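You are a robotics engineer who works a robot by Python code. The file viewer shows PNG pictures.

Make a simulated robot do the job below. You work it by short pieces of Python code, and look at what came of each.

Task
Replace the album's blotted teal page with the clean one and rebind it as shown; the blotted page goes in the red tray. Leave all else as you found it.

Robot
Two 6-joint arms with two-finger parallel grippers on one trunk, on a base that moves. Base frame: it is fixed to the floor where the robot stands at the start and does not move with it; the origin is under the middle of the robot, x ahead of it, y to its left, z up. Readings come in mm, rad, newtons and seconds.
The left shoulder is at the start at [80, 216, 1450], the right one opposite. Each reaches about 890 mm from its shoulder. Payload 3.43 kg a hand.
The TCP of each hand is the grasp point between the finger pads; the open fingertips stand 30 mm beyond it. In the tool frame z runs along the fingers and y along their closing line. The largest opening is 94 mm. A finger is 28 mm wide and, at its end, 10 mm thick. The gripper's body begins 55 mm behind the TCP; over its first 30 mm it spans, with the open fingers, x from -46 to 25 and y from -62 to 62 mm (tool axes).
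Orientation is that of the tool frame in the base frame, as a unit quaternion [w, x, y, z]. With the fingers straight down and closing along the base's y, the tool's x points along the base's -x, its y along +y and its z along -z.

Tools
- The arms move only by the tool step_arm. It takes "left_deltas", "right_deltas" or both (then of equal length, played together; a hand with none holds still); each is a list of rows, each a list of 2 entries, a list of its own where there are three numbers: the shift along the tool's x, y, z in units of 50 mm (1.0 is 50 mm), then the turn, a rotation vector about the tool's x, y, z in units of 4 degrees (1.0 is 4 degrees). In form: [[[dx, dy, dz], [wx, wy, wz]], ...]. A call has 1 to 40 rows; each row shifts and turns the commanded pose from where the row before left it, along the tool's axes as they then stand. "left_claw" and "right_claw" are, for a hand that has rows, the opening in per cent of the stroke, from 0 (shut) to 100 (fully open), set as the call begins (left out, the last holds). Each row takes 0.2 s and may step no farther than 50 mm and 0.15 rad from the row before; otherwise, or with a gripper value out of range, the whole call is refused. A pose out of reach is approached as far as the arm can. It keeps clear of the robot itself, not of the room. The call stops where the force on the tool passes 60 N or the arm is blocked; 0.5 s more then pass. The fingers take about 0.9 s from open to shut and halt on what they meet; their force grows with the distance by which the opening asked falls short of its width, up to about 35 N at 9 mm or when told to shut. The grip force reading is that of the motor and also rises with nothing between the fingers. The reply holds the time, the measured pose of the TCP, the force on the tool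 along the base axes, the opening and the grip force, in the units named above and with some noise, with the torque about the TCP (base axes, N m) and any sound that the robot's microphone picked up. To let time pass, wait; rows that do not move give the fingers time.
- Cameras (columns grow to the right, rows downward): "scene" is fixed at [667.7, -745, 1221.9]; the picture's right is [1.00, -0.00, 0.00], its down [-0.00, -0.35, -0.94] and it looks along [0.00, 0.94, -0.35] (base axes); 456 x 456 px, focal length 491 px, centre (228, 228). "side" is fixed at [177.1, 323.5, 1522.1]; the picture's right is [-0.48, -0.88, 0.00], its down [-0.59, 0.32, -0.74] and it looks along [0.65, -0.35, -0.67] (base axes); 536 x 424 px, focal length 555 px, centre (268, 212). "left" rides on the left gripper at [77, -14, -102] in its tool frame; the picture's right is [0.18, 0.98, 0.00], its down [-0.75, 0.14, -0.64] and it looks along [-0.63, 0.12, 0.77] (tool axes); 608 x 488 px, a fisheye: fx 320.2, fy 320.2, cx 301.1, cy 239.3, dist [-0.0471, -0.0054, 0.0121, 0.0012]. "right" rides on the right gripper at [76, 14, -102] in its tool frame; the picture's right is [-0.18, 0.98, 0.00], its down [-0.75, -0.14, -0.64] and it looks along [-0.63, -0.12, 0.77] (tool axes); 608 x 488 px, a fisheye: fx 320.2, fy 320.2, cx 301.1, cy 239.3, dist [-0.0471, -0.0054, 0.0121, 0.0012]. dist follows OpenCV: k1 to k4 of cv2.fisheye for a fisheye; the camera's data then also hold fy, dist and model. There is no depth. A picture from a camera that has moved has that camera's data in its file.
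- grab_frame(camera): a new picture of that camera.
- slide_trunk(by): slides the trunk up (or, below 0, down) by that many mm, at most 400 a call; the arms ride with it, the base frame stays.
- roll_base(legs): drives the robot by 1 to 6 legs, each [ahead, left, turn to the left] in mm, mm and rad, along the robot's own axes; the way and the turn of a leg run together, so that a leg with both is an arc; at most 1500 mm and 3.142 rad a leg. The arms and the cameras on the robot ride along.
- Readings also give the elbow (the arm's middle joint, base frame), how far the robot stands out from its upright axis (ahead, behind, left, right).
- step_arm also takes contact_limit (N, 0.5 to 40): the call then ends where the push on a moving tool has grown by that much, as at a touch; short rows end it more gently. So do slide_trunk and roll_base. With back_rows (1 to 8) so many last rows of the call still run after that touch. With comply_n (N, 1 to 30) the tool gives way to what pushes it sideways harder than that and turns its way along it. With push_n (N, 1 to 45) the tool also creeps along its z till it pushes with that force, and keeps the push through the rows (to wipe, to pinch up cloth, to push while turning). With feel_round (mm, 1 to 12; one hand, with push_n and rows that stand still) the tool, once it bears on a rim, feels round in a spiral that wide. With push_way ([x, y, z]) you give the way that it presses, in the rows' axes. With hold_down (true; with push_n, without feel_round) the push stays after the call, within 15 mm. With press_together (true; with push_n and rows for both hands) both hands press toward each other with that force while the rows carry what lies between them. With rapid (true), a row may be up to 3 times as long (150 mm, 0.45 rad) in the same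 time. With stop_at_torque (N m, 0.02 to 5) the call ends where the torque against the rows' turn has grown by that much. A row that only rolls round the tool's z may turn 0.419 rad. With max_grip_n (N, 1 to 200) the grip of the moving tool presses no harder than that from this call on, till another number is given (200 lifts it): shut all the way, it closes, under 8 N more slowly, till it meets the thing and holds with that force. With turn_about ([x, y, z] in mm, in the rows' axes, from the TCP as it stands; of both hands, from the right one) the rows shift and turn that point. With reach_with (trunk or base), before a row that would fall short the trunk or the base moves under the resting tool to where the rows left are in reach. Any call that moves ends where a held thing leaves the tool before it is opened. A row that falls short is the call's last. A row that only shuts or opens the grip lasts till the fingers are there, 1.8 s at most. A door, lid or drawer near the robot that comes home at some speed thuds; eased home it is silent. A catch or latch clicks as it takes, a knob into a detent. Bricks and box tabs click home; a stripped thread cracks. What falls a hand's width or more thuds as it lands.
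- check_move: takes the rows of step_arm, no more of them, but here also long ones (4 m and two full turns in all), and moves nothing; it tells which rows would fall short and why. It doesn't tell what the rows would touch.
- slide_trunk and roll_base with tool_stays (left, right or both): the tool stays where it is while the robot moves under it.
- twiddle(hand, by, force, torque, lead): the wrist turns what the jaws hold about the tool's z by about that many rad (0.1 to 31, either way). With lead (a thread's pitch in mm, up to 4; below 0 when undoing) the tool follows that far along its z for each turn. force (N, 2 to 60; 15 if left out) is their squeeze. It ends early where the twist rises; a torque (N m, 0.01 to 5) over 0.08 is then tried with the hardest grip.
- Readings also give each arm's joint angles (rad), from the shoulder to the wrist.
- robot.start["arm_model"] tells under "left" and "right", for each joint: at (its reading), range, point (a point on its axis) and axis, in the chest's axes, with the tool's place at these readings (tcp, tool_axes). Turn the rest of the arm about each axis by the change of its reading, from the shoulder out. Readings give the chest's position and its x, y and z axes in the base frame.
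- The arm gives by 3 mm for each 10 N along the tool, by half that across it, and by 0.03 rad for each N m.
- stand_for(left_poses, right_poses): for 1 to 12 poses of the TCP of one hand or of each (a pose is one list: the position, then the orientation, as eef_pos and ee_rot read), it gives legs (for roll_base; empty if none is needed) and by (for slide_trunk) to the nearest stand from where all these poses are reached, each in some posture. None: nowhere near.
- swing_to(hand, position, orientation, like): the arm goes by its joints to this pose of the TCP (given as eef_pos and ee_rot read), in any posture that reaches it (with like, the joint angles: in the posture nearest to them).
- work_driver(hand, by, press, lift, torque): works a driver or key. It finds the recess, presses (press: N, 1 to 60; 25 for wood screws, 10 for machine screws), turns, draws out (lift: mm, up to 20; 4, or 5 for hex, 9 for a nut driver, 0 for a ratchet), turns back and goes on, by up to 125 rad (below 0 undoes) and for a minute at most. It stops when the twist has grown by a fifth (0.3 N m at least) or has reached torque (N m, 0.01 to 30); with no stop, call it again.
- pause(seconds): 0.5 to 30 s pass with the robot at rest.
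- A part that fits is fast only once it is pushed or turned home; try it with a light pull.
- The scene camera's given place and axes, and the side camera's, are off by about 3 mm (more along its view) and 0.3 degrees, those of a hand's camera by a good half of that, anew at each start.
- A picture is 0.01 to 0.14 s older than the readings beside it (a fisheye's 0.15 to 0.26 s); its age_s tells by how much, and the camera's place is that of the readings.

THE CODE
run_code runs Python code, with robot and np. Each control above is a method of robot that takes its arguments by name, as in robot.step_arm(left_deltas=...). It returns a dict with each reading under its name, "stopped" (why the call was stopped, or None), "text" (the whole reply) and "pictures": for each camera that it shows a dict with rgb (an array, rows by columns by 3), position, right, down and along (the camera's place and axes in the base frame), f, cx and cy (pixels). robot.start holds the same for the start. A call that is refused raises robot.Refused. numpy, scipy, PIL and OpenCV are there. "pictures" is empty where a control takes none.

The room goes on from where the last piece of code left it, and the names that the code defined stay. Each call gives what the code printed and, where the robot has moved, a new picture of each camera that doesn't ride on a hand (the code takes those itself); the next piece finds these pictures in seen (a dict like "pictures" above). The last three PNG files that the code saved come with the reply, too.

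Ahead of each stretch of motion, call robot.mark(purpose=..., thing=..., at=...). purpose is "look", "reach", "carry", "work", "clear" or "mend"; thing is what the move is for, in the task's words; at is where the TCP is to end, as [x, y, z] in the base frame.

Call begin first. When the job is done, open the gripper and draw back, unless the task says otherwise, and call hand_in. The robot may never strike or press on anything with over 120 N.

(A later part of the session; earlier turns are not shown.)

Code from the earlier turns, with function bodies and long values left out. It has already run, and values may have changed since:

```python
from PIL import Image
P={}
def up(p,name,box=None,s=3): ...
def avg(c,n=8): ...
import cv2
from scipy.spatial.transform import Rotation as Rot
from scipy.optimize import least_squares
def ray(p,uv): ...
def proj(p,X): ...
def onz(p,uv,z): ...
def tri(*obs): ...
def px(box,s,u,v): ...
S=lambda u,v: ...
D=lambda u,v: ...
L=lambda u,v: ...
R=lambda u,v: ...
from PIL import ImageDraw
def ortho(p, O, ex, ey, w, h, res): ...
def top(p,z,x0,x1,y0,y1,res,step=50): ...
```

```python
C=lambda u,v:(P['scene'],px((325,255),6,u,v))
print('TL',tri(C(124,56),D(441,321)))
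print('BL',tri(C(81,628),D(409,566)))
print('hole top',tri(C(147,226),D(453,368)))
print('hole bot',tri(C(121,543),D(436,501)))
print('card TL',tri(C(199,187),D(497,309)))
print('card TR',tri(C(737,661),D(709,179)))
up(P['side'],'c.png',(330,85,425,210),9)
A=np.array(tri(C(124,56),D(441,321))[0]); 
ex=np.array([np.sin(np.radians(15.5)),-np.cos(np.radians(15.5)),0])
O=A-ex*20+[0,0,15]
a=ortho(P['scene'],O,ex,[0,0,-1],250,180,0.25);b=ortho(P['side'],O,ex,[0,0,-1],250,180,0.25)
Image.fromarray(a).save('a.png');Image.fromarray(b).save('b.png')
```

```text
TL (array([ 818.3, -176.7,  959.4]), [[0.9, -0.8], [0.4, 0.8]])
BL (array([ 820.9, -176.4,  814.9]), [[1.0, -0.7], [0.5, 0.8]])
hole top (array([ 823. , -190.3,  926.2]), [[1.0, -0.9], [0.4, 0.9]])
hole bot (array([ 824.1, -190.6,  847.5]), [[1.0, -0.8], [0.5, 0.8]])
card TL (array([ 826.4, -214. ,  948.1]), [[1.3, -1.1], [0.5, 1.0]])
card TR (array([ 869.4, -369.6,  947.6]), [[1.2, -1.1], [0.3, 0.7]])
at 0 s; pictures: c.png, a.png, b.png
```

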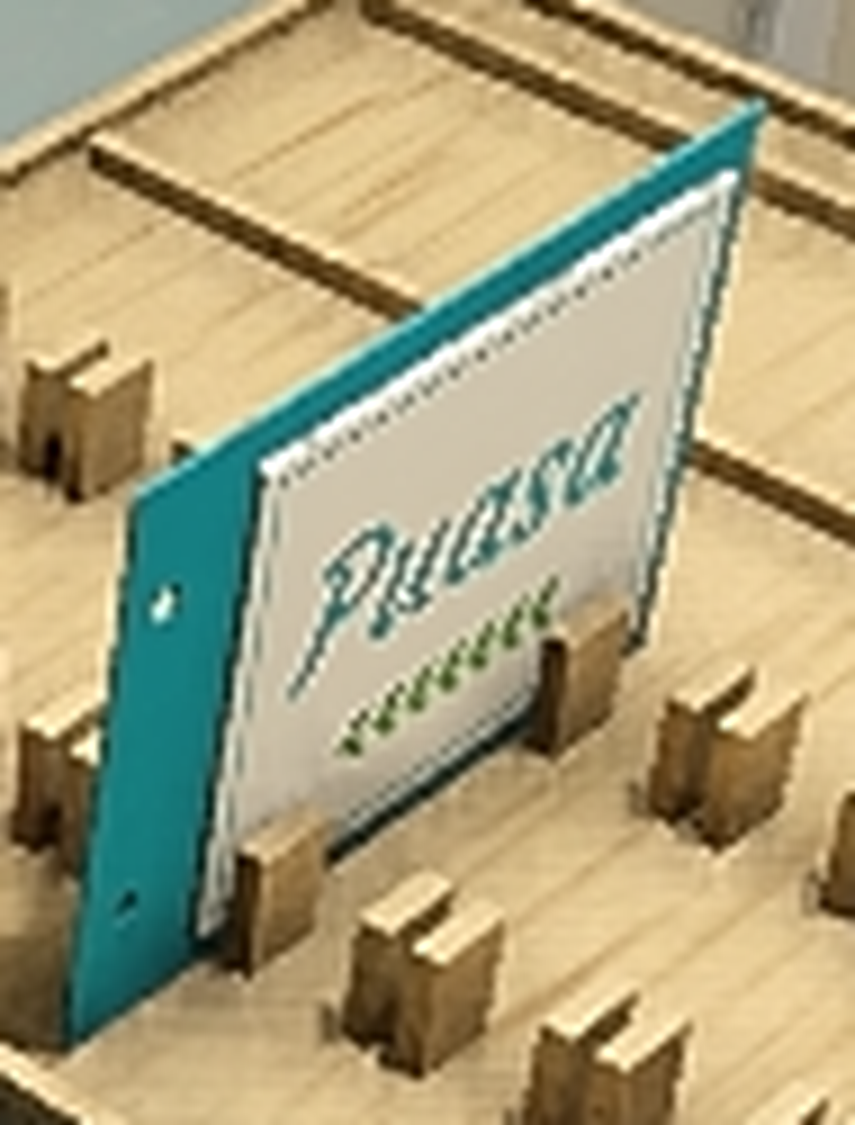

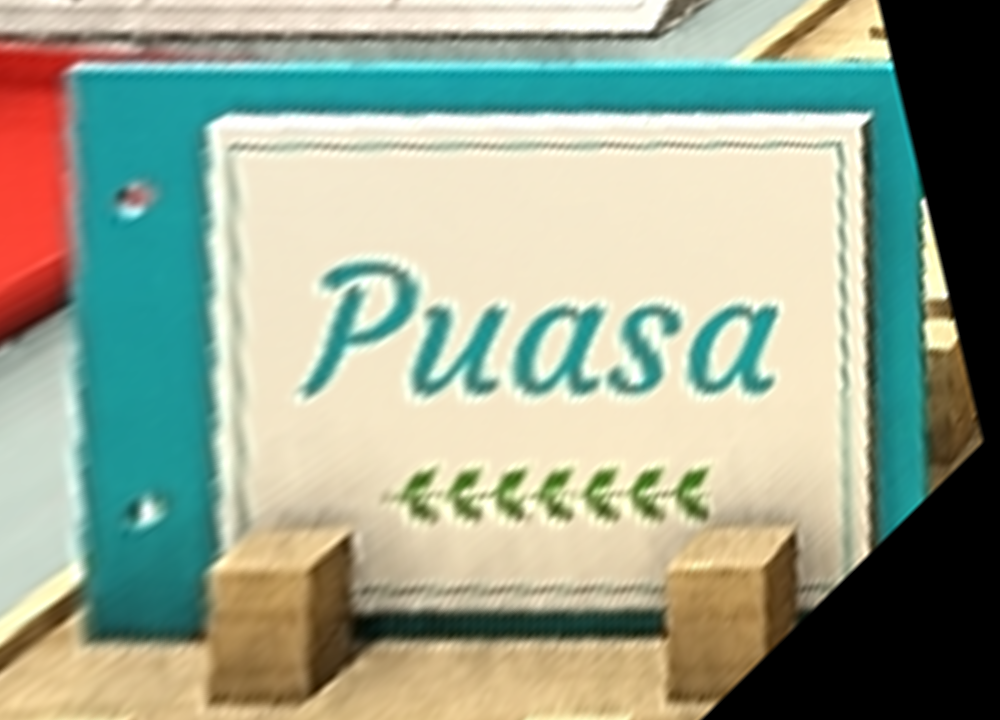

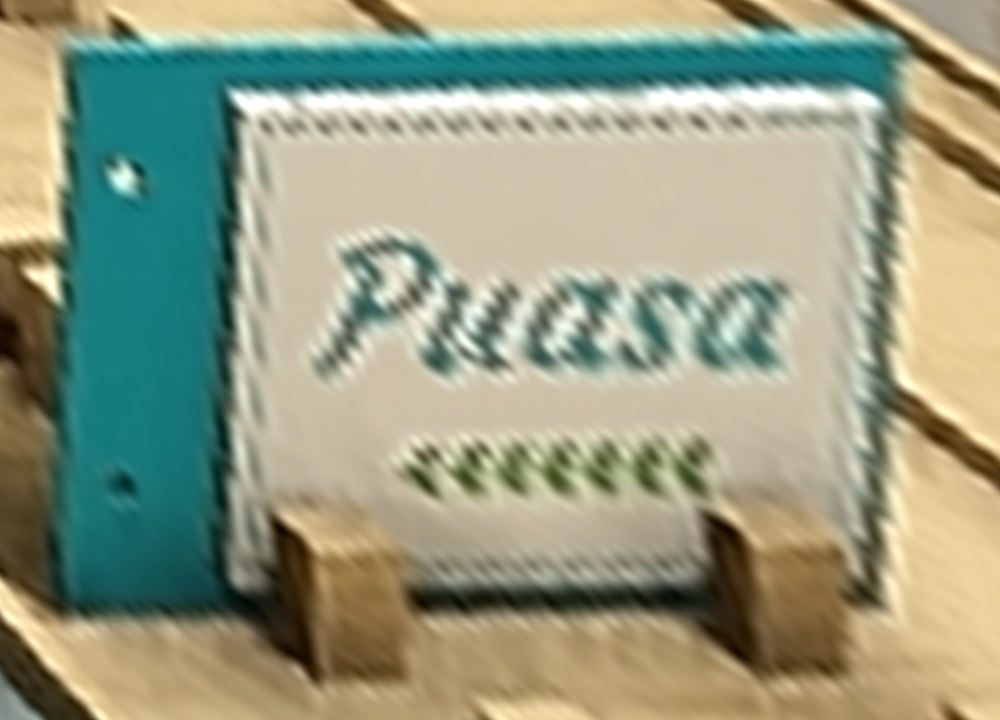

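```python
AM=robot.start['arm_model']
def fk(h,q):
    m=AM[h]; Rm=np.eye(3); t=np.zeros(3); pts=[]
    for i in range(7):
        a=np.array(m['axis'][i]); p=np.array(m['point'][i]); pts.append(Rm@p+t)
        if np.linalg.norm(a)<.5: continue
        Ri=Rot.from_rotvec(a/np.linalg.norm(a)*(q[i]-m['at'][i])).as_matrix()
        t=t+Rm@(p-Ri@p); Rm=Rm@Ri
    return Rm@np.array(m['tcp'])+t, Rm@np.array(m['tool_axes']).T, pts
IDX=[0,1,3,4,5,6]
def ik(h,pos,Rm,base,q0=None):
    bx,by,bh,cz=base; Rb=Rot.from_euler('z',bh).as_matrix()
    p=Rb.T@(np.array(pos)-[bx,by,cz]); Rt=Rb.T@Rm
    rg=np.array(AM[h]['range'])[IDX]
    def f(x):
        q=np.zeros(7);q[IDX]=x;a,b,_=fk(h,q)
        return np.r_[a-p,200*Rot.from_matrix(b.T@Rt).as_rotvec()]
    sols=[]
    seeds=[np.array(q0)[IDX]] if q0 is not None else [np.array([0,.3,1.4,a,b,c]) for a in(-1.2,0,1.2) for b in(-1.2,1.) for c in(-1.5,1.5)]
    for s in seeds:
        r=least_squares(f,np.clip(s,rg[:,0]+1e-3,rg[:,1]-1e-3),bounds=(rg[:,0],rg[:,1]),max_nfev=60)
        if r.cost<1 and not any(np.abs(r.x-x).max()<.05 for x in sols): sols.append(r.x)
    return [np.round(x,2) for x in sols]
Z=np.array([0,0,1.])
def hd(a): a=np.radians(a); return np.array([np.cos(a),np.sin(a),0])
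es,et=hd(15.5),hd(105.5)
def T(s,t,z): return np.array([530,0,0])+s*es+t*et+z*Z
def toT(X): d=np.array(X)-[530,0,0]; return np.array([d@es,d@et,X[2]]).round(1)
def frame(z,x):
    z=np.array(z,float);z/=np.linalg.norm(z);x=np.array(x,float);x=x-z*(x@z);x/=np.linalg.norm(x);return np.array([x,np.cross(z,x),z]).T
def down(head): return frame(-Z,-hd(head))
def side(head,pitch,camleft=True):
    b=np.radians(pitch); return frame(hd(head)*np.cos(b)-Z*np.sin(b),hd(head+90)*(1 if camleft else -1))
import time
for (s,t,cz) in [(-420,0,1400),(-400,-60,1400)]:
    b=T(s,t,0); base=(b[0],b[1],np.radians(15.5),cz); print('BASE',s,t,np.round(base,2))
    for nm,h,p,Rm in [('nut1','left',[574,75,878],down(19.4)),('nut2','left',[651,103,878],down(19.4)),
        ('wedge','left',[549,-31,850],side(19.4,22,False)),('deep','left',[588,-17,850],side(19.4,5,False)),('deepL','left',[588,-17,850],side(19.4,5,True)),
        ('park','left',T(-35,215,812),side(15.5,0,False)),
        ('wedge','right',[549,-31,850],side(19.4,22,True)),('deep','right',[588,-17,850],side(19.4,5,True)),
        ('park','right',T(-35,215,812),side(15.5,0,True)),
        ('tray','right',T(250,35,870),side(15.5,25,True)),
        ('top','right',T(230,-353,950),down(105.5)),('top2','right',T(230,-353,950),down(-74.5)),('free','right',T(230,-450,905),frame(et,Z))]:
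        print(nm,h,ik(h,p,Rm,base))
```

```text
BASE -420 0 [ 125.28 -112.24    0.27 1400.  ]
nut1 left [array([-0.37,  0.21,  1.56,  0.  , -1.78,  0.44])]
nut2 left [array([-0.3 ,  0.44,  1.23,  0.  , -1.67,  0.37])]
wedge left [array([-1.02, -0.08,  1.42,  1.88,  1.04,  0.05])]
deep left [array([-0.95,  0.04,  1.08, -1.75, -1.03, -2.67]), array([-0.95,  0.04,  1.08,  1.4 ,  1.03,  0.47])]
deepL left [array([-0.95,  0.04,  1.08, -1.75, -1.04,  0.48]), array([-0.95,  0.04,  1.08,  1.4 ,  1.04, -2.67])]
park left [array([-0.01, -0.41,  1.24,  0.01,  0.74,  1.56])]
wedge right [array([-0.81, -0.28,  1.6 ,  1.87,  0.71, -0.06])]
deep right [array([-0.74, -0.15,  1.28, -1.96, -0.73, -2.57]), array([-0.74, -0.15,  1.28,  1.18,  0.73,  0.57])]
park right []
tray right [array([-0.55,  0.43,  0.85, -1.21, -0.53,  2.99]), array([-0.55,  0.43,  0.85,  1.93,  0.53, -0.15])]
top right [array([ 0.24,  0.72,  0.97,  0.  , -1.69, -1.81])]
top2 right [array([ 0.24,  0.72,  0.97,  0.  , -1.7 ,  1.33])]
free right []
BASE -400 -60 [ 160.58 -164.71    0.27 1400.  ]
nut1 left [array([-0.24,  0.11,  1.7 ,  0.  , -1.81,  0.31])]
nut2 left [array([-0.19,  0.33,  1.4 ,  0.  , -1.73,  0.26])]
wedge left [array([-0.97, -0.24,  1.57,  1.87,  0.99,  0.05])]
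deep left [array([-0.88, -0.13,  1.26, -1.78, -0.97, -2.67]), array([-0.88, -0.13,  1.26,  1.36,  0.97,  0.47])]
deepL left [array([-0.88, -0.13,  1.26, -1.78, -0.97,  0.47]), array([-0.88, -0.13,  1.26,  1.37,  0.97, -2.67])]
park left [array([ 0.64, -0.41,  1.24, -0.83,  0.93,  2.15]), array([ 0.64, -0.41,  1.24,  2.31, -0.93, -0.99])]
wedge right [array([-1.02, -0.19,  1.52,  1.88,  0.91,  0.01])]
deep right [array([-0.94, -0.07,  1.2 , -1.82, -0.91, -2.65]), array([-0.94, -0.07,  1.2 ,  1.32,  0.91,  0.49])]
park right []
tray right [array([-0.68,  0.51,  0.7 ,  1.83,  0.63,  0.02])]
top right [array([ 0.14,  0.61,  1.17,  0.  , -1.78, -1.71])]
top2 right [array([ 0.14,  0.61,  1.18,  0.  , -1.78,  1.43])]
free right []
at 0 s; pictures: none, as the robot has not moved
```

```python
from scipy.spatial.transform import Slerp
LAST={}
def q2R(q): return Rot.from_quat([q[1],q[2],q[3],q[0]]).as_matrix()
def R2q(Rm): q=Rot.from_matrix(Rm).as_quat(); return [q[3],q[0],q[1],q[2]]
def note(r,show=True):
    global LAST
    LAST=r
    if show:
        print('t',r.get('clock'),'stopped:',r.get('stopped'))
        for h in('left','right'):
            if h+'_eef_pos' in r: print(' ',h,r[h+'_eef_pos'],r[h+'_ee_rot'],'F',r[h+'_ft_force'],'T',r[h+'_wrist_torque'],'gap',r[h+'_finger_gap'],'gf',r[h+'_gripper_force'],'q',r[h+'_joint angles'])
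    return r
def meas(h,r=None):
    r=r or LAST; return np.array(r[h+'_eef_pos'],float),q2R(r[h+'_ee_rot'])
th=np.radians(15.5); tgt=T(-435,-20,0)[:2]
M=np.array([[np.sin(th),-(1-np.cos(th))],[1-np.cos(th),np.sin(th)]])/th
a,l=np.linalg.solve(M,tgt); print(a,l)
robot.mark(purpose='reach',thing="album's nuts",at=[float(v) for v in T(125,188,915)])
r=note(robot.roll_base(legs=[[float(a),float(l),float(th)]])); print(r['text'])
r=note(robot.slide_trunk(by=-50)); print(r['text'])
P1={c:avg(c) for c in('left','right')}
up(P1['left'],'a.png',s=2);up(P1['right'],'b.png',s=2)
```

```text
97.12517643326551 -150.40668850566792
t 2.1 stopped: None
  left [599.7, 214.0, 973.6] [-0.001, -0.134, 0.991, 0.001] F [-0.1, 0.6, 0.1] T [0.02, -0.02, -0.01] gap 94.1 gf 0.1 q [-0.017, 0.368, 0.0, 1.484, 0.0, -1.854, 0.017]
  right [719.2, -203.4, 1025.4] [-0.001, -0.135, 0.991, 0.001] F [0.2, 0.0, -0.3] T [0.08, 0.01, -0.01] gap 94.3 gf 0.0 q [0.023, 0.412, 0.0, 1.588, 0.0, -2.0, -0.023]
clock: 2.1
left_eef_pos: [599.7, 214.0, 973.6]
left_ee_rot: [-0.001, -0.134, 0.991, 0.001]
left_ft_force: [-0.1, 0.6, 0.1]
left_wrist_torque: [0.02, -0.02, -0.01]
left_finger_gap: 94.1
left_gripper_force: 0.1
left_joint angles: [-0.017, 0.368, 0.0, 1.484, 0.0, -1.854, 0.017]
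left_elbow: [291.2, 138.1, 1125.2]
right_eef_pos: [719.2, -203.4, 1025.4]
right_ee_rot: [-0.001, -0.135, 0.991, 0.001]
right_ft_force: [0.2, 0.0, -0.3]
right_wrist_torque: [0.08, 0.01, -0.01]
right_finger_gap: 94.3
right_gripper_force: 0.0
right_joint angles: [0.023, 0.412, 0.0, 1.588, 0.0, -2.0, -0.023]
right_elbow: [423.3, -279.9, 1131.8]
trunk travel left (down, up): [-782.0, 58.0]
robot x, y, heading: [115.1, -134.9, 0.268]
stands out: [610.0, 397.0, 343.0, 376.0]
chest position: [117.1, -135.6, 1449.9]
chest axes: [[0.9638, 0.2667, -0.0013], [-0.2667, 0.9638, 0.0012], [0.0016, -0.0008, 1.0]]
t 3.4 stopped: None
  left [598.9, 216.1, 923.1] [0.0, -0.134, 0.991, 0.0] F [-0.2, -0.3, -0.1] T [-0.05, -0.01, 0.0] gap 94.1 gf 0.0 q [-0.016, 0.368, 0.0, 1.482, 0.0, -1.852, 0.016]
  right [717.4, -202.4, 976.0] [0.0, -0.135, 0.991, 0.0] F [0.2, 0.1, 0.8] T [0.03, -0.01, 0.0] gap 94.3 gf 0.0 q [0.023, 0.41, 0.0, 1.59, 0.0, -2.0, -0.023]
clock: 3.4
left_eef_pos: [598.9, 216.1, 923.1]
left_ee_rot: [0.0, -0.134, 0.991, 0.0]
left_ft_force: [-0.2, -0.3, -0.1]
left_wrist_torque: [-0.05, -0.01, 0.0]
left_finger_gap: 94.1
left_gripper_force: 0.0
left_joint angles: [-0.016, 0.368, 0.0, 1.482, 0.0, -1.852, 0.016]
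left_elbow: [292.8, 136.8, 1074.7]
right_eef_pos: [717.4, -202.4, 976.0]
right_ee_rot: [0.0, -0.135, 0.991, 0.0]
right_ft_force: [0.2, 0.1, 0.8]
right_wrist_torque: [0.03, -0.01, 0.0]
right_finger_gap: 94.3
right_gripper_force: 0.0
right_joint angles: [0.023, 0.41, 0.0, 1.59, 0.0, -2.0, -0.023]
right_elbow: [422.2, -278.9, 1081.5]
trunk travel left (down, up): [-732.0, 108.0]
robot x, y, heading: [114.9, -134.8, 0.268]
stands out: [609.0, 397.0, 343.0, 376.0]
chest position: [114.1, -135.0, 1401.2]
chest axes: [[0.9637, 0.2669, -0.0001], [-0.2669, 0.9637, 0.0001], [0.0001, -0.0001, 1.0]]
at 3 s; pictures: scene, side, a.png, b.png
```

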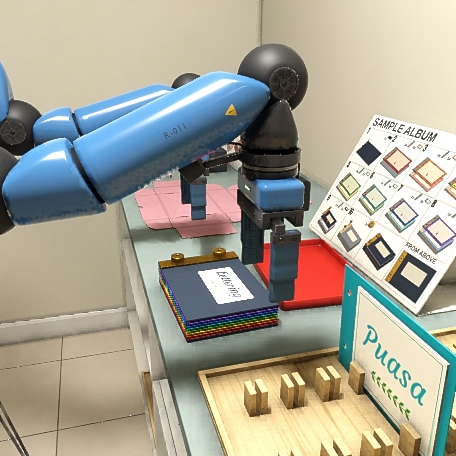

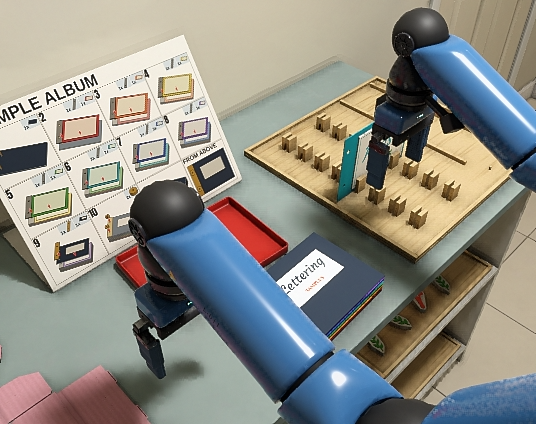

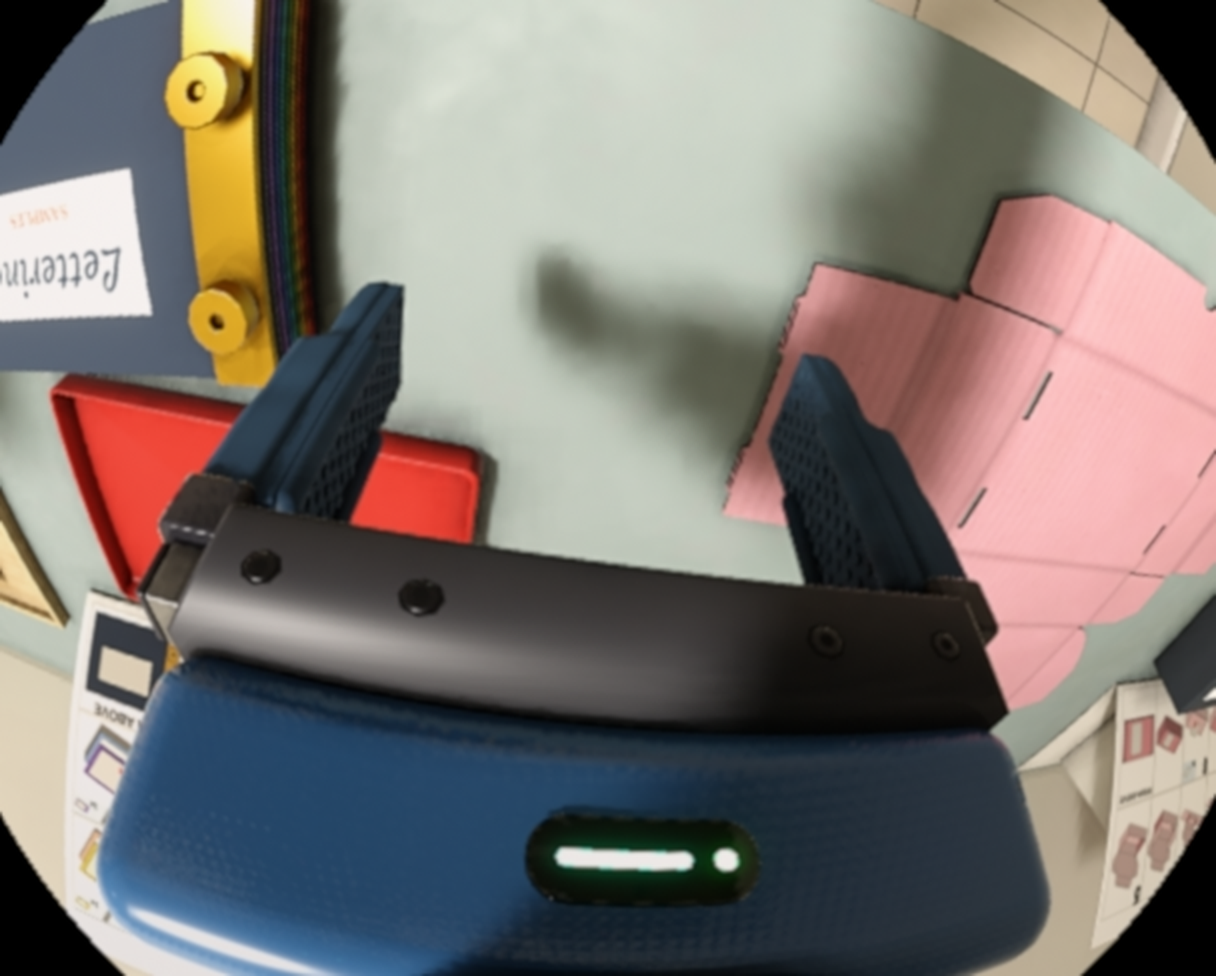

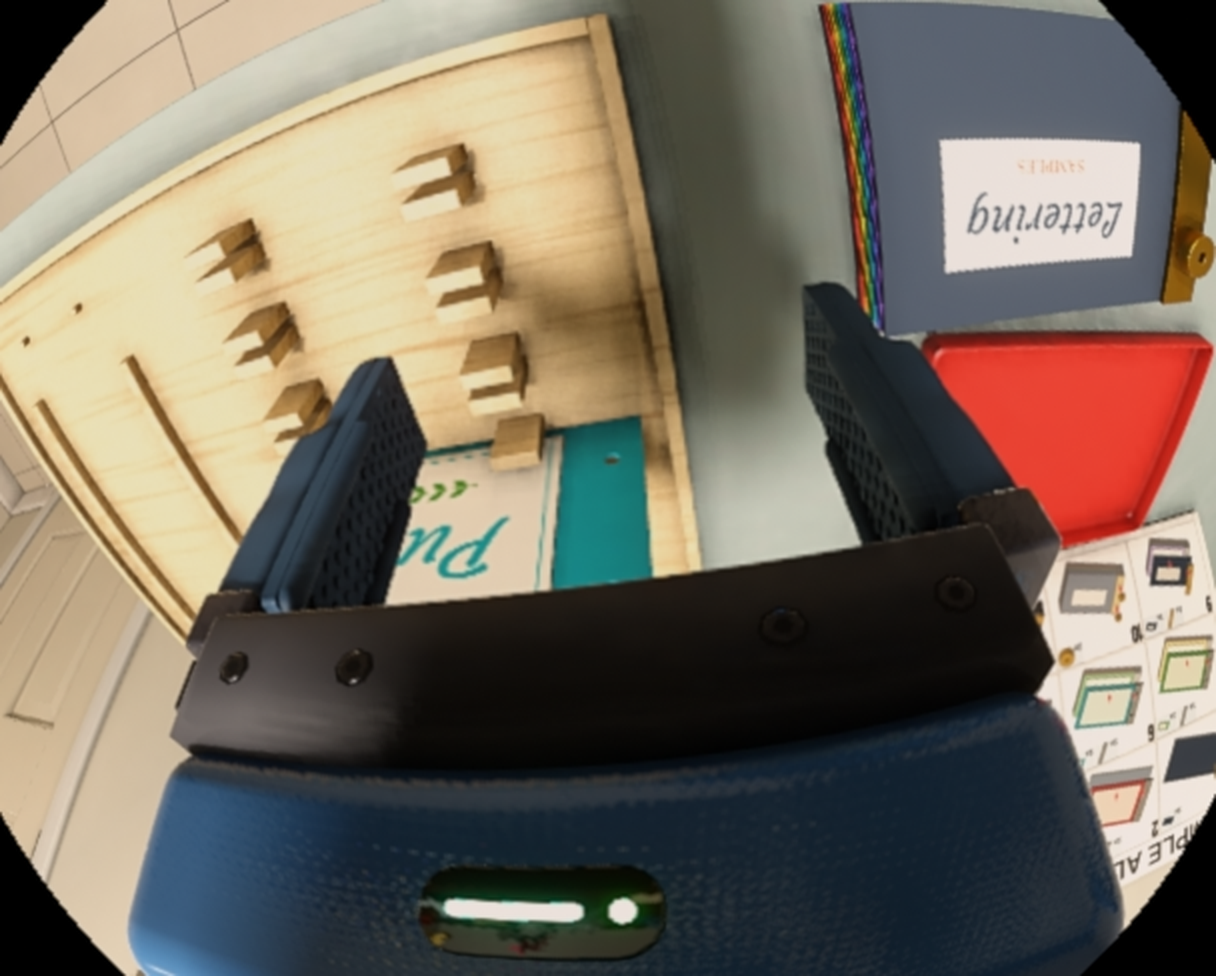

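```python
r=robot.grab_frame(camera='left'); print(r.keys())
ps=[robot.grab_frame(camera='left') for i in range(10)]
print(np.array([p['pictures']['left']['position'] for p in ps]).std(0),np.array([p['pictures']['left']['along'] for p in ps]).std(0))
if 'left_eef_pos' in r: print(np.array([p['left_eef_pos'] for p in ps]).std(0), np.array([p['left_ft_force'] for p in ps]).std(0),ps[-1]['clock'])
def avg(c,n=8):
    rs=[robot.grab_frame(camera=c) for i in range(n)]; a=[r['pictures'][c] for r in rs]
    p=dict(a[-1]); p['rgb']=np.clip(np.mean([x['rgb'].astype(float) for x in a],0)+.5,0,255).astype(np.uint8)
    for k in('position','right','down','along'): p[k]=np.mean([x[k] for x in a],0)
    p['cam']=c
    return p
P1={c:avg(c) for c in('left','right')}
for c in P: P[c]['cam']=c
up(P1['left'],'a.png',(0,0,180,210),6);up(P1['right'],'b.png',(400,0,608,180),6)
```

```text
dict_keys(['stopped', 'text', 'taken', 'pictures'])
[0. 0. 0.] [0. 0. 0.]
at 3 s; pictures: a.png, b.png
```

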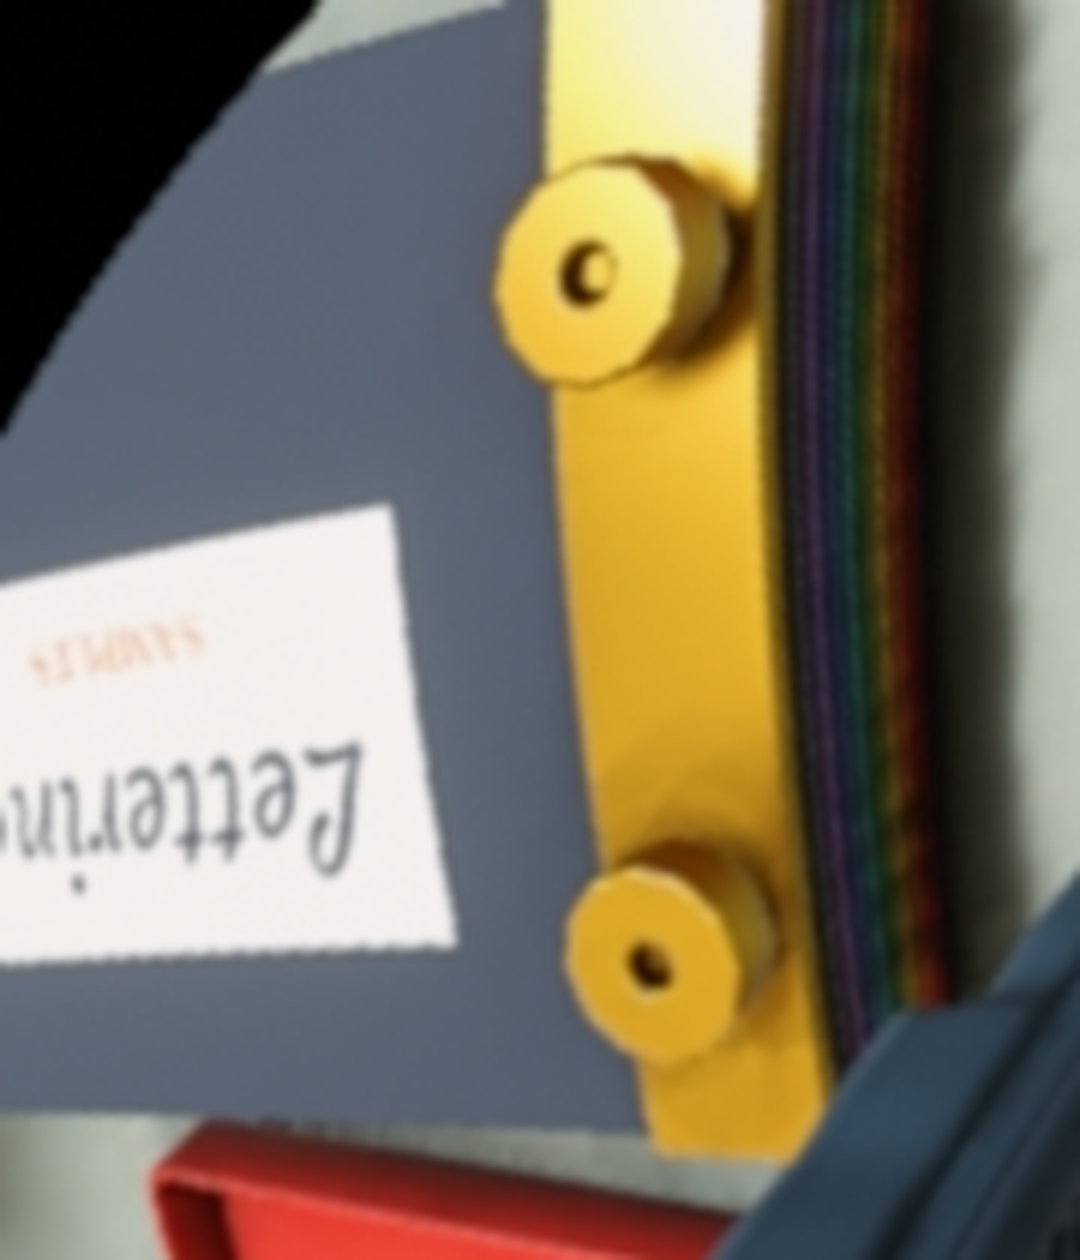

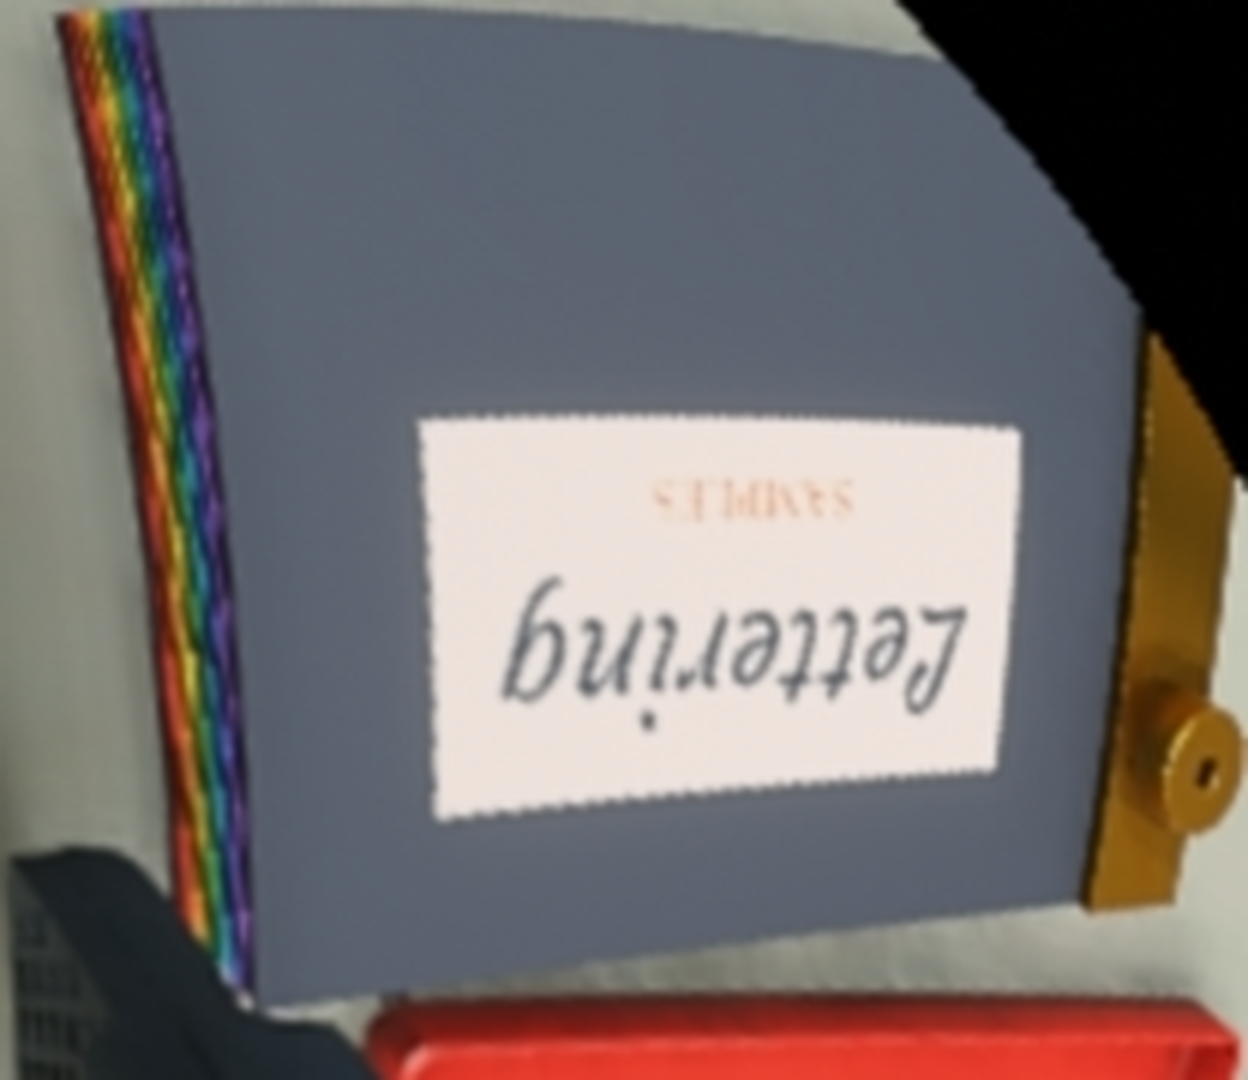

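```python
CAL={c:np.zeros(6) for c in('scene','side','left','right')}
def cal(p,x=None):
    x=CAL[p['cam']] if x is None else x
    B=np.array([p['right'],p['down'],p['along']]).T
    U_,_,V_=np.linalg.svd(B);B=U_@V_
    q=dict(p); q['position']=p['position']+B@x[:3]; B2=B@Rot.from_rotvec(x[3:]/1000).as_matrix()
    q['right'],q['down'],q['along']=B2.T; return q
OBS=[]
def ob(name,*o):
    for p,uv in o: OBS.append((name,p,np.array(uv,float)))
L0=lambda u,v:(P['left'],px((90,60),7,u,v)); R0=lambda u,v:(P['right'],px((395,55),6,u,v))
L1=lambda u,v:(P1['left'],px((0,0),6,u,v)); R1=lambda u,v:(P1['right'],px((400,0),6,u,v))
ob('cNR',S(335,668),D(598,861),L(17,296),R1(152,10),R0(133,457))
ob('cFR',S(970,555),D(316,688),L(118,491),R1(258,1007))
ob('lNR',S(548,555),D(437,828),L(79,368),R1(417,419),R0(368,667))
ob('lFR',S(800,510),D(324,756),L(123,452),R1(436,822))
ob('lNL',S(404,324),D(246,1004),L0(143,685),R0(863,459),L1(391,502),R1(1021,428))
ob('lFL',S(630,291),R0(888,709),L1(458,947),R1(996,770))
ob('n1',S(263,207),L0(284,479),R0(1049,315),L1(588,273))
ob('n2',S(556,174),R0(1066,657),L1(652,965),R1(1206,771))
ob('bNi',S(146,295),L0(158,234),R0(935,153),D(314,1139))
ob('bNo',S(128,258),L0(345,156),R0(1027,119))
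ob('bFi',S(690,224),L1(656,1154),R1(1090,911))
ob('rackC',(P['scene'],(198.5,371)),D(722,797),R(659,294),(P1['right'],px((0,0),2,607,14)))
ob('pTL',C(124,56),D(441,321));ob('pBL',C(81,628),D(409,566),(P1['right'],px((0,0),2,641,416)))
ob('pHT',C(147,226),D(453,368));ob('pHB',C(121,543),D(436,501),(P1['right'],px((0,0),2,613,458)))
ob('cTL',C(199,187),D(497,309));ob('cTR',C(737,661),D(709,179))
PTS={}
def BA(extra=None,show=True):
    names=sorted({o[0] for o in OBS}); cams=list(CAL)
    x0=np.r_[np.concatenate([CAL[c] for c in cams]),np.concatenate([PTS[n] if n in PTS else tri(*[(p,uv) for m,p,uv in OBS if m==n])[0] for n in names])]
    sig={'scene':[2,2,4,4,4,4],'side':[2,2,4,4,4,4],'left':[1.2,1.2,2,2.5,2.5,2.5],'right':[1.2,1.2,2,2.5,2.5,2.5]}
    def f(x):
        cs={c:x[6*i:6*i+6] for i,c in enumerate(cams)}; X={n:x[24+3*i:27+3*i] for i,n in enumerate(names)}; cc={}
        r=[]
        for n,p,uv in OBS:
            if id(p) not in cc: cc[id(p)]=cal(p,cs[p['cam']])
            r+=list((proj(cc[id(p)],X[n])-uv)/0.4)
        for c in cams: r+=list(cs[c]/sig[c])
        if extra: r+=list(extra(X,cs))
        return np.array(r)
    s=least_squares(f,x0,loss='soft_l1')
    for i,c in enumerate(cams): CAL[c]=s.x[6*i:6*i+6]
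    for i,n in enumerate(names): PTS[n]=s.x[24+3*i:27+3*i]
    cov=np.linalg.inv(s.jac.T@s.jac); sd=np.sqrt(np.diag(cov))
    if show:
        for i,c in enumerate(cams): print(c,CAL[c].round(2),sd[6*i:6*i+6].round(2))
        rr=s.fun[:2*len(OBS)].reshape(-1,2)*.4
        for i,n in enumerate(names): print(n,PTS[n].round(1),sd[24+3*i:27+3*i].round(1),[round(float(np.hypot(*rr[j])),1) for j,o in enumerate(OBS) if o[0]==n])
def ex1(X,cs):
    z=[X[n][2] for n in('cNR','cFR','lNR','lFR','lNL','lFL')]; zb=[X[n][2] for n in('bNi','bNo','bFi')]
    return list((np.array(z)-np.mean(z))/.3)+list((np.array(zb)-np.mean(zb))/.3)+[(X['n1'][2]-X['n2'][2])/.3]
BA(ex1)
print(np.linalg.norm(PTS['n1']-PTS['n2']),np.linalg.norm(PTS['cNR']-PTS['cFR']),np.linalg.norm(PTS['cNR']-PTS['bNo']),np.linalg.norm(PTS['bNi']-PTS['bNo']))
```

```text
scene [-1.46  0.67 -3.06 -4.98  3.56 -1.48] [2.15 1.81 3.12 2.48 2.51 2.85]
side [ 0.23  0.27  3.09 -4.57  0.39 -0.56] [1.69 1.85 3.15 2.2  2.03 2.77]
left [ 0.51  0.63 -1.35  2.11  1.13 -1.71] [0.89 1.09 1.68 2.63 2.23 2.27]
right [-0.67  0.27  3.84 -1.42 -8.59 -2.09] [1.26 0.98 2.06 2.34 3.04 2.01]
bFi [689.2  95.5 842.1] [1.2 0.9 1.8] [0.4, 0.3, 0.3]
bNi [550.3  47.2 842.3] [1.2 0.9 1.9] [0.9, 0.6, 0.1, 1.0]
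bNo [541.1  73.2 842.1] [1.2 0.9 1.9] [0.4, 0.1, 0.2]
cFR [747.4 -76.2 838.3] [1.3 1.1 1.8] [0.1, 0.2, 0.3, 0.2]
cNR [ 608.7 -123.2  838.3] [1.3 1.1 1.8] [0.7, 0.2, 1.0, 0.4, 1.6]
cTL [ 827.2 -214.5  942.6] [1.5 1.6 1.7] [0.2, 0.3]
cTR [ 871.  -370.4  942.2] [1.8 1.9 1.8] [0.2, 0.4]
lFL [672.4  58.2 838.6] [1.2 0.9 1.8] [0.3, 0.4, 0.2, 0.1]
lFR [711.4 -56.6 838.6] [1.3 1.1 1.8] [0.4, 0.4, 0.2, 0.7]
lNL [614.7  38.2 838.7] [1.2 0.9 1.8] [0.4, 0.2, 0.8, 0.3, 0.3, 0.2]
lNR [653.8 -76.  838.4] [1.2 1.  1.8] [0.3, 0.3, 0.0, 0.2, 0.5]
n1 [576.9  72.1 855. ] [1.2 0.9 1.9] [0.8, 0.8, 0.1, 0.3]
n2 [652.6  97.8 854.8] [1.2 0.9 1.9] [0.2, 0.1, 0.2, 0.4]
pBL [ 822.4 -177.   808.4] [1.5 1.4 2. ] [0.2, 0.1, 0.2]
pHB [ 825.3 -191.2  841.1] [1.5 1.4 1.9] [0.0, 0.2, 0.1]
pHT [ 824.1 -190.8  920.7] [1.5 1.5 1.7] [0.1, 0.1]
pTL [ 819.2 -177.1  954.2] [1.4 1.5 1.7] [0.0, 0.0]
rackC [ 629.  -210.3  812.4] [1.4 1.3 2. ] [1.1, 0.3, 2.1, 0.1]
79.98818935464206 146.40127991479108 207.67610417536733 27.515475541919397
at 3 s; pictures: none, as the robot has not moved
```

```python
CMD={h:None for h in('left','right')}
for h in CMD: CMD[h]=meas(h)
def sample(p0,R0_,wps,v=180,w=0.6,rnd=25,n=None,acc=0.5):
    # smooth timed path through waypoints [(pos,R),...]; returns poses every 0.2 s
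    ps=[np.array(p0,float)]+[np.array(p,float) for p,_ in wps]; Rs=[R0_]+[r for _,r in wps]
    dur=[max(np.linalg.norm(ps[i+1]-ps[i])/v,Rot.from_matrix(Rs[i].T@Rs[i+1]).magnitude()/w,1e-4) for i in range(len(wps))]
    tt=np.r_[0,np.cumsum(dur)]; sl=Slerp(tt,Rot.from_matrix(Rs)); ps=np.array(ps)
    def at(x):
        x=np.clip(x,0,tt[-1]); return np.array([np.interp(x,tt,ps[:,k]) for k in range(3)]),sl([x]).as_matrix()[0]
    def sm(x):
        for i in range(1,len(tt)-1):
            r=min(rnd/v,dur[i-1]/2,dur[i]/2)
            if r>1e-6 and abs(x-tt[i])<r:
                f=(x-tt[i]+r)/(2*r); a,Ra=at(tt[i]-r+f*r); b,Rb=at(tt[i]+f*r)
                return a+(b-a)*f, Ra@Rot.from_rotvec(f*Rot.from_matrix(Ra.T@Rb).as_rotvec()).as_matrix()
        return at(x)
    N=n or max(2,int(np.ceil((tt[-1]+acc)/0.2)))
    k=(np.arange(N)+.5); ra=max(acc/0.2,1e-3); vel=np.minimum(1,np.minimum(k,N-k)/ra); xs=np.cumsum(vel)/vel.sum()*tt[-1]
    return [sm(x) for x in xs]
def torows(p,Rm,poses):
    rows=[]
    for q,Rq in poses:
        rows.append([(Rm.T@(q-p)/50).tolist(),(Rot.from_matrix(Rm.T@Rq).as_rotvec()/np.radians(4)).tolist()]); p,Rm=q,Rq
    return rows
ZR=[[0,0,0],[0,0,0]]
def plan(left=None,right=None,**k):
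    W={h:w for h,w in(('left',left),('right',right)) if w is not None}
    N=k.pop('n',None) or max(len(sample(*CMD[h],W[h],**k)) for h in W)
    return {h:sample(*CMD[h],W[h],n=N,**k) for h in W}
def check(pl):
    r=robot.check_move(**{h+'_deltas':torows(*CMD[h],pl[h]) for h in pl}); print(r['text'])
def run(pl,lc=None,rc=None,pre=0,post=0,show=True,**kw):
    a={h+'_deltas':[ZR]*pre+torows(*CMD[h],pl[h])+[ZR]*post for h in pl}
    if lc is not None: a['left_claw']=float(np.clip(lc/94*100,0,100))
    if rc is not None: a['right_claw']=float(np.clip(rc/94*100,0,100))
    r=note(robot.step_arm(**a,**kw),False)
    print('t',r['clock'],'stopped:',r['stopped'])
    for h in pl:
        p,Rm=meas(h); e=p-pl[h][-1][0]; er=Rot.from_matrix(Rm@pl[h][-1][1].T).as_rotvec()
        if show: print(' ',h,p,'err',e.round(1),(er*1000).round(0),'F',r[h+'_ft_force'],'T',r[h+'_wrist_torque'],'gap',r[h+'_finger_gap'],'gf',r[h+'_gripper_force'],'q',np.round(r[h+'_joint angles'],2))
        CMD[h]=(p,Rm) if (r['stopped'] or 'push_n' in kw or 'comply_n' in kw) else pl[h][-1]
    ex=[l for l in r['text'].split('\n') if not any(l.startswith(k) for k in('clock','left_','right_','trunk','robot x','stands','chest'))]
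    if ex: print(ex)
    return r
def mark(pu,th,at): robot.mark(purpose=pu,thing=th,at=[float(round(x,1)) for x in at])
AH=18.75; eu,ev=hd(AH),hd(AH+90)
AO=(PTS['n1']+PTS['n2'])/2*[1,1,0]-73*eu+14*ev
def A(u,v,z): return AO+u*eu+v*ev+z*Z
def toA(X): d=np.array(X)-AO; return np.array([d@eu,d@ev,X[2]]).round(1)
for n in('n1','n2','cNR','cFR','bNo','bNi','bFi','lNL','lFR'): print(n,toA(PTS[n]))
CMD['left']=(CMD['left'][0],down(15.45));CMD['right']=(CMD['right'][0],down(15.5))
n1=PTS['n1']*[1,1,0]
pl=plan(left=[(n1+Z*905,down(AH))],right=[(A(73,-188,925),down(AH+70)),(A(73,-188,882),down(AH+90))],w=0.7)
check(pl)
mark('reach',"album's near nut",n1+Z*905)
r=run(pl,lc=42,rc=0)
P2={c:avg(c) for c in('left','right')}
up(P2['left'],'a.png',s=2);up(P2['right'],'b.png',s=2)
```

```text
n1 [ 33. -14. 855.]
n2 [113.  -14.  854.8]
cNR [   0.4 -209.1  838.3]
cFR [ 146.8 -209.3  838.3]
bNo [ -0.5  -1.5 842.1]
bNi [ -0.1 -29.  842.3]
bFi [146.9 -28.  842.1]
lNL [ 57.9 -58.2 838.7]
lFR [ 119.  -179.1  838.6]
every row is in reach
t 6.9 stopped: None
  left [577.9  71.7 905.3] err [ 1.  -0.4  0.3] [-2. -0.  0.] F [-0.1, -0.7, -0.2] T [-0.04, 0.02, 0.0] gap 42.2 gf 0.0 q [-0.32  0.26  0.    1.58  0.   -1.85  0.38]
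  right [671.9 -80.2 882.9] err [ 1.2 -0.4  0.9] [-4.  1. -3.] F [0.2, 0.5, -0.3] T [-0.01, -0.01, 0.0] gap 0.0 gf 26.4 q [-0.25  0.37  0.    1.35 -0.   -1.72 -1.38]
["left joints allow a turn about the tool's z of: [3.316, -2.618]", "right joints allow a turn about the tool's z of: [4.363, -1.571]"]
at 7 s; pictures: scene, side, a.png, b.png
```

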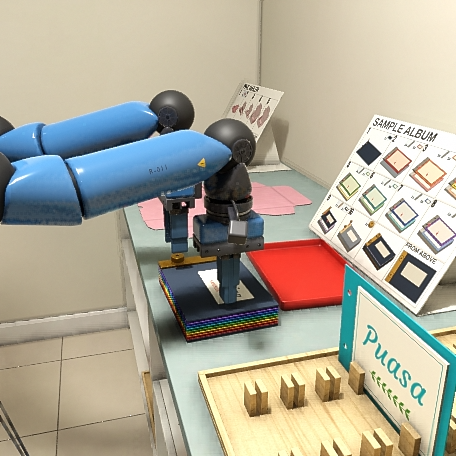

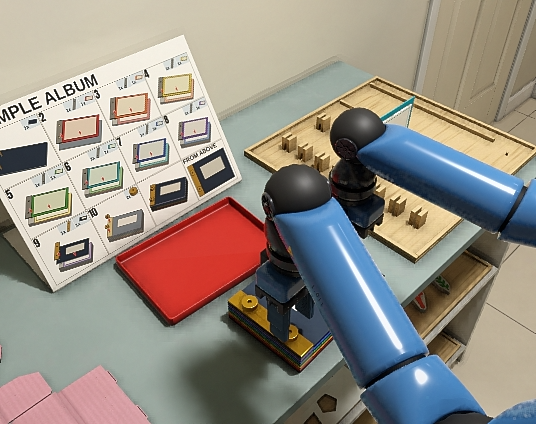

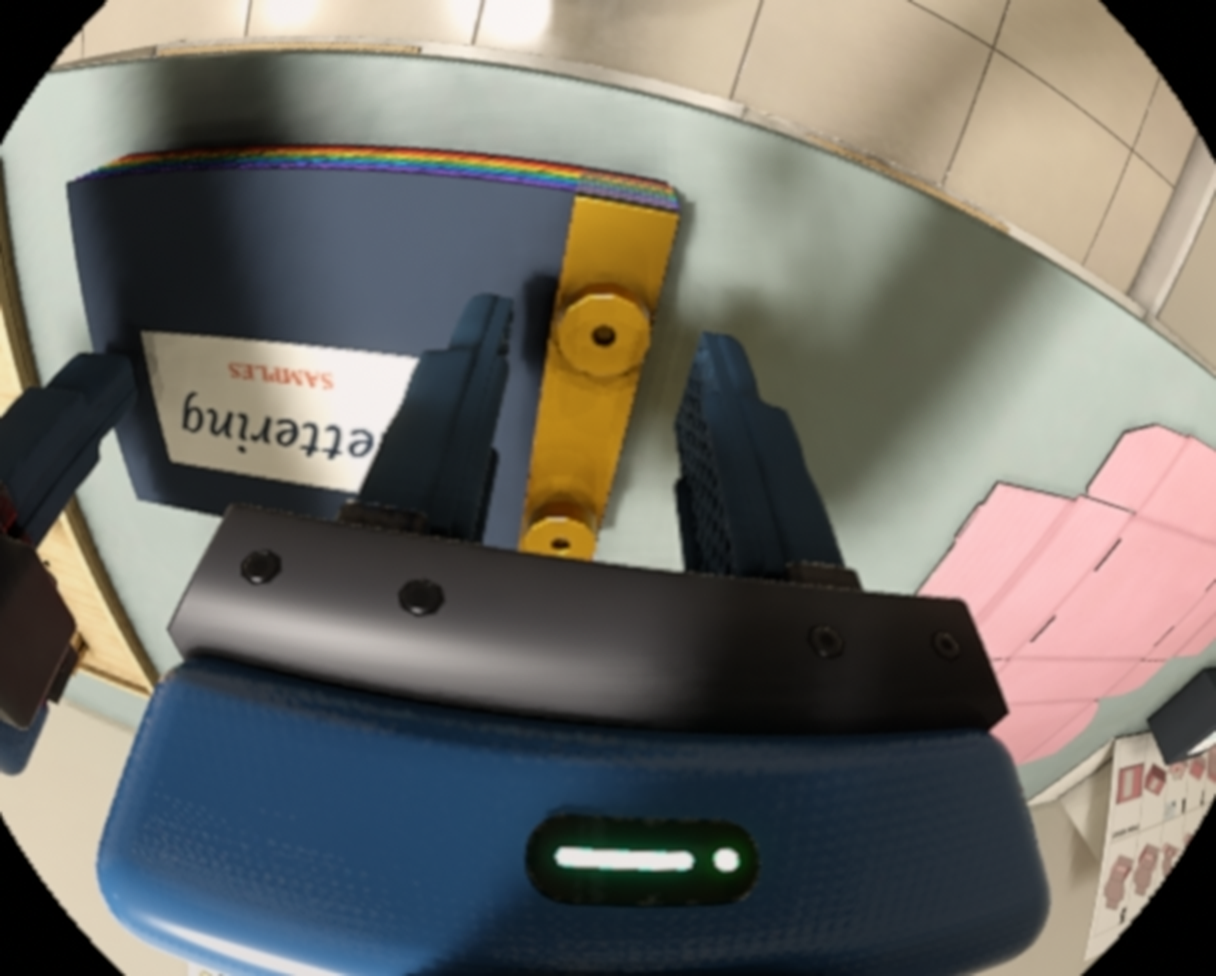

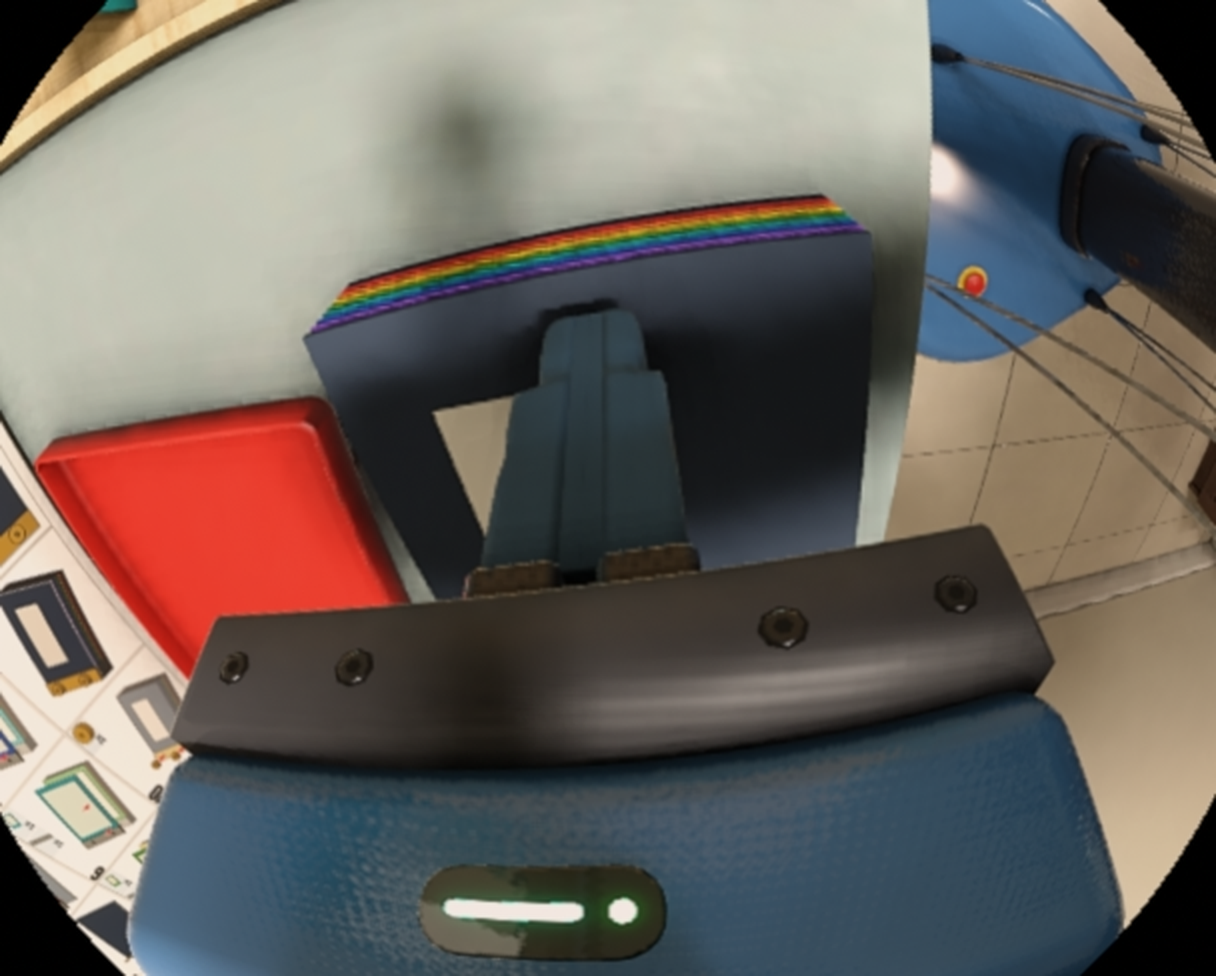

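```python
mark('work','album (hold it steady)',A(73,-188,868))
p,Rm=CMD['right']
r=run(plan(right=[(p-Z*20,Rm)],v=20,acc=0.2),contact_limit=3)
r=run({'right':[CMD['right']]*3},push_n=15,hold_down=True)
up(P2['left'],'a.png',(240,70,380,290),5);up(P2['right'],'b.png',(140,85,450,220),4);up(P2['left'],'c.png',(20,60,160,270),5)
```

```text
t 8.5 stopped: stopped in row 6 (right hand): the force on the tool changed by as much as was asked; the commanded pose now lies on the row's line, as far along as the tool got
  right [671.7 -78.9 868.8] err [1.  0.9 6.8] [-4.  1. -3.] F [-0.3, -0.6, 0.9] T [-0.02, 0.0, 0.0] gap 0.0 gf 26.2 q [-0.25  0.37  0.    1.31 -0.   -1.68 -1.38]
["right joints allow a turn about the tool's z of: [4.363, -1.571]", "stopped in row 6 (right hand): the force on the tool changed by as much as was asked; the commanded pose now lies on the row's line, as far along as the tool got"]
t 9.2 stopped: None
  right [671.7 -81.  868.2] err [ 0.  -2.1 -0.6] [ 5. -4.  2.] F [0.2, -2.4, 14.3] T [0.12, 0.06, 0.04] gap 0.0 gf 26.1 q [-0.25  0.37  0.    1.3  -0.   -1.67 -1.38]
["right joints allow a turn about the tool's z of: [4.363, -1.571]"]
at 9 s; pictures: scene, side, a.png, b.png, c.png
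```

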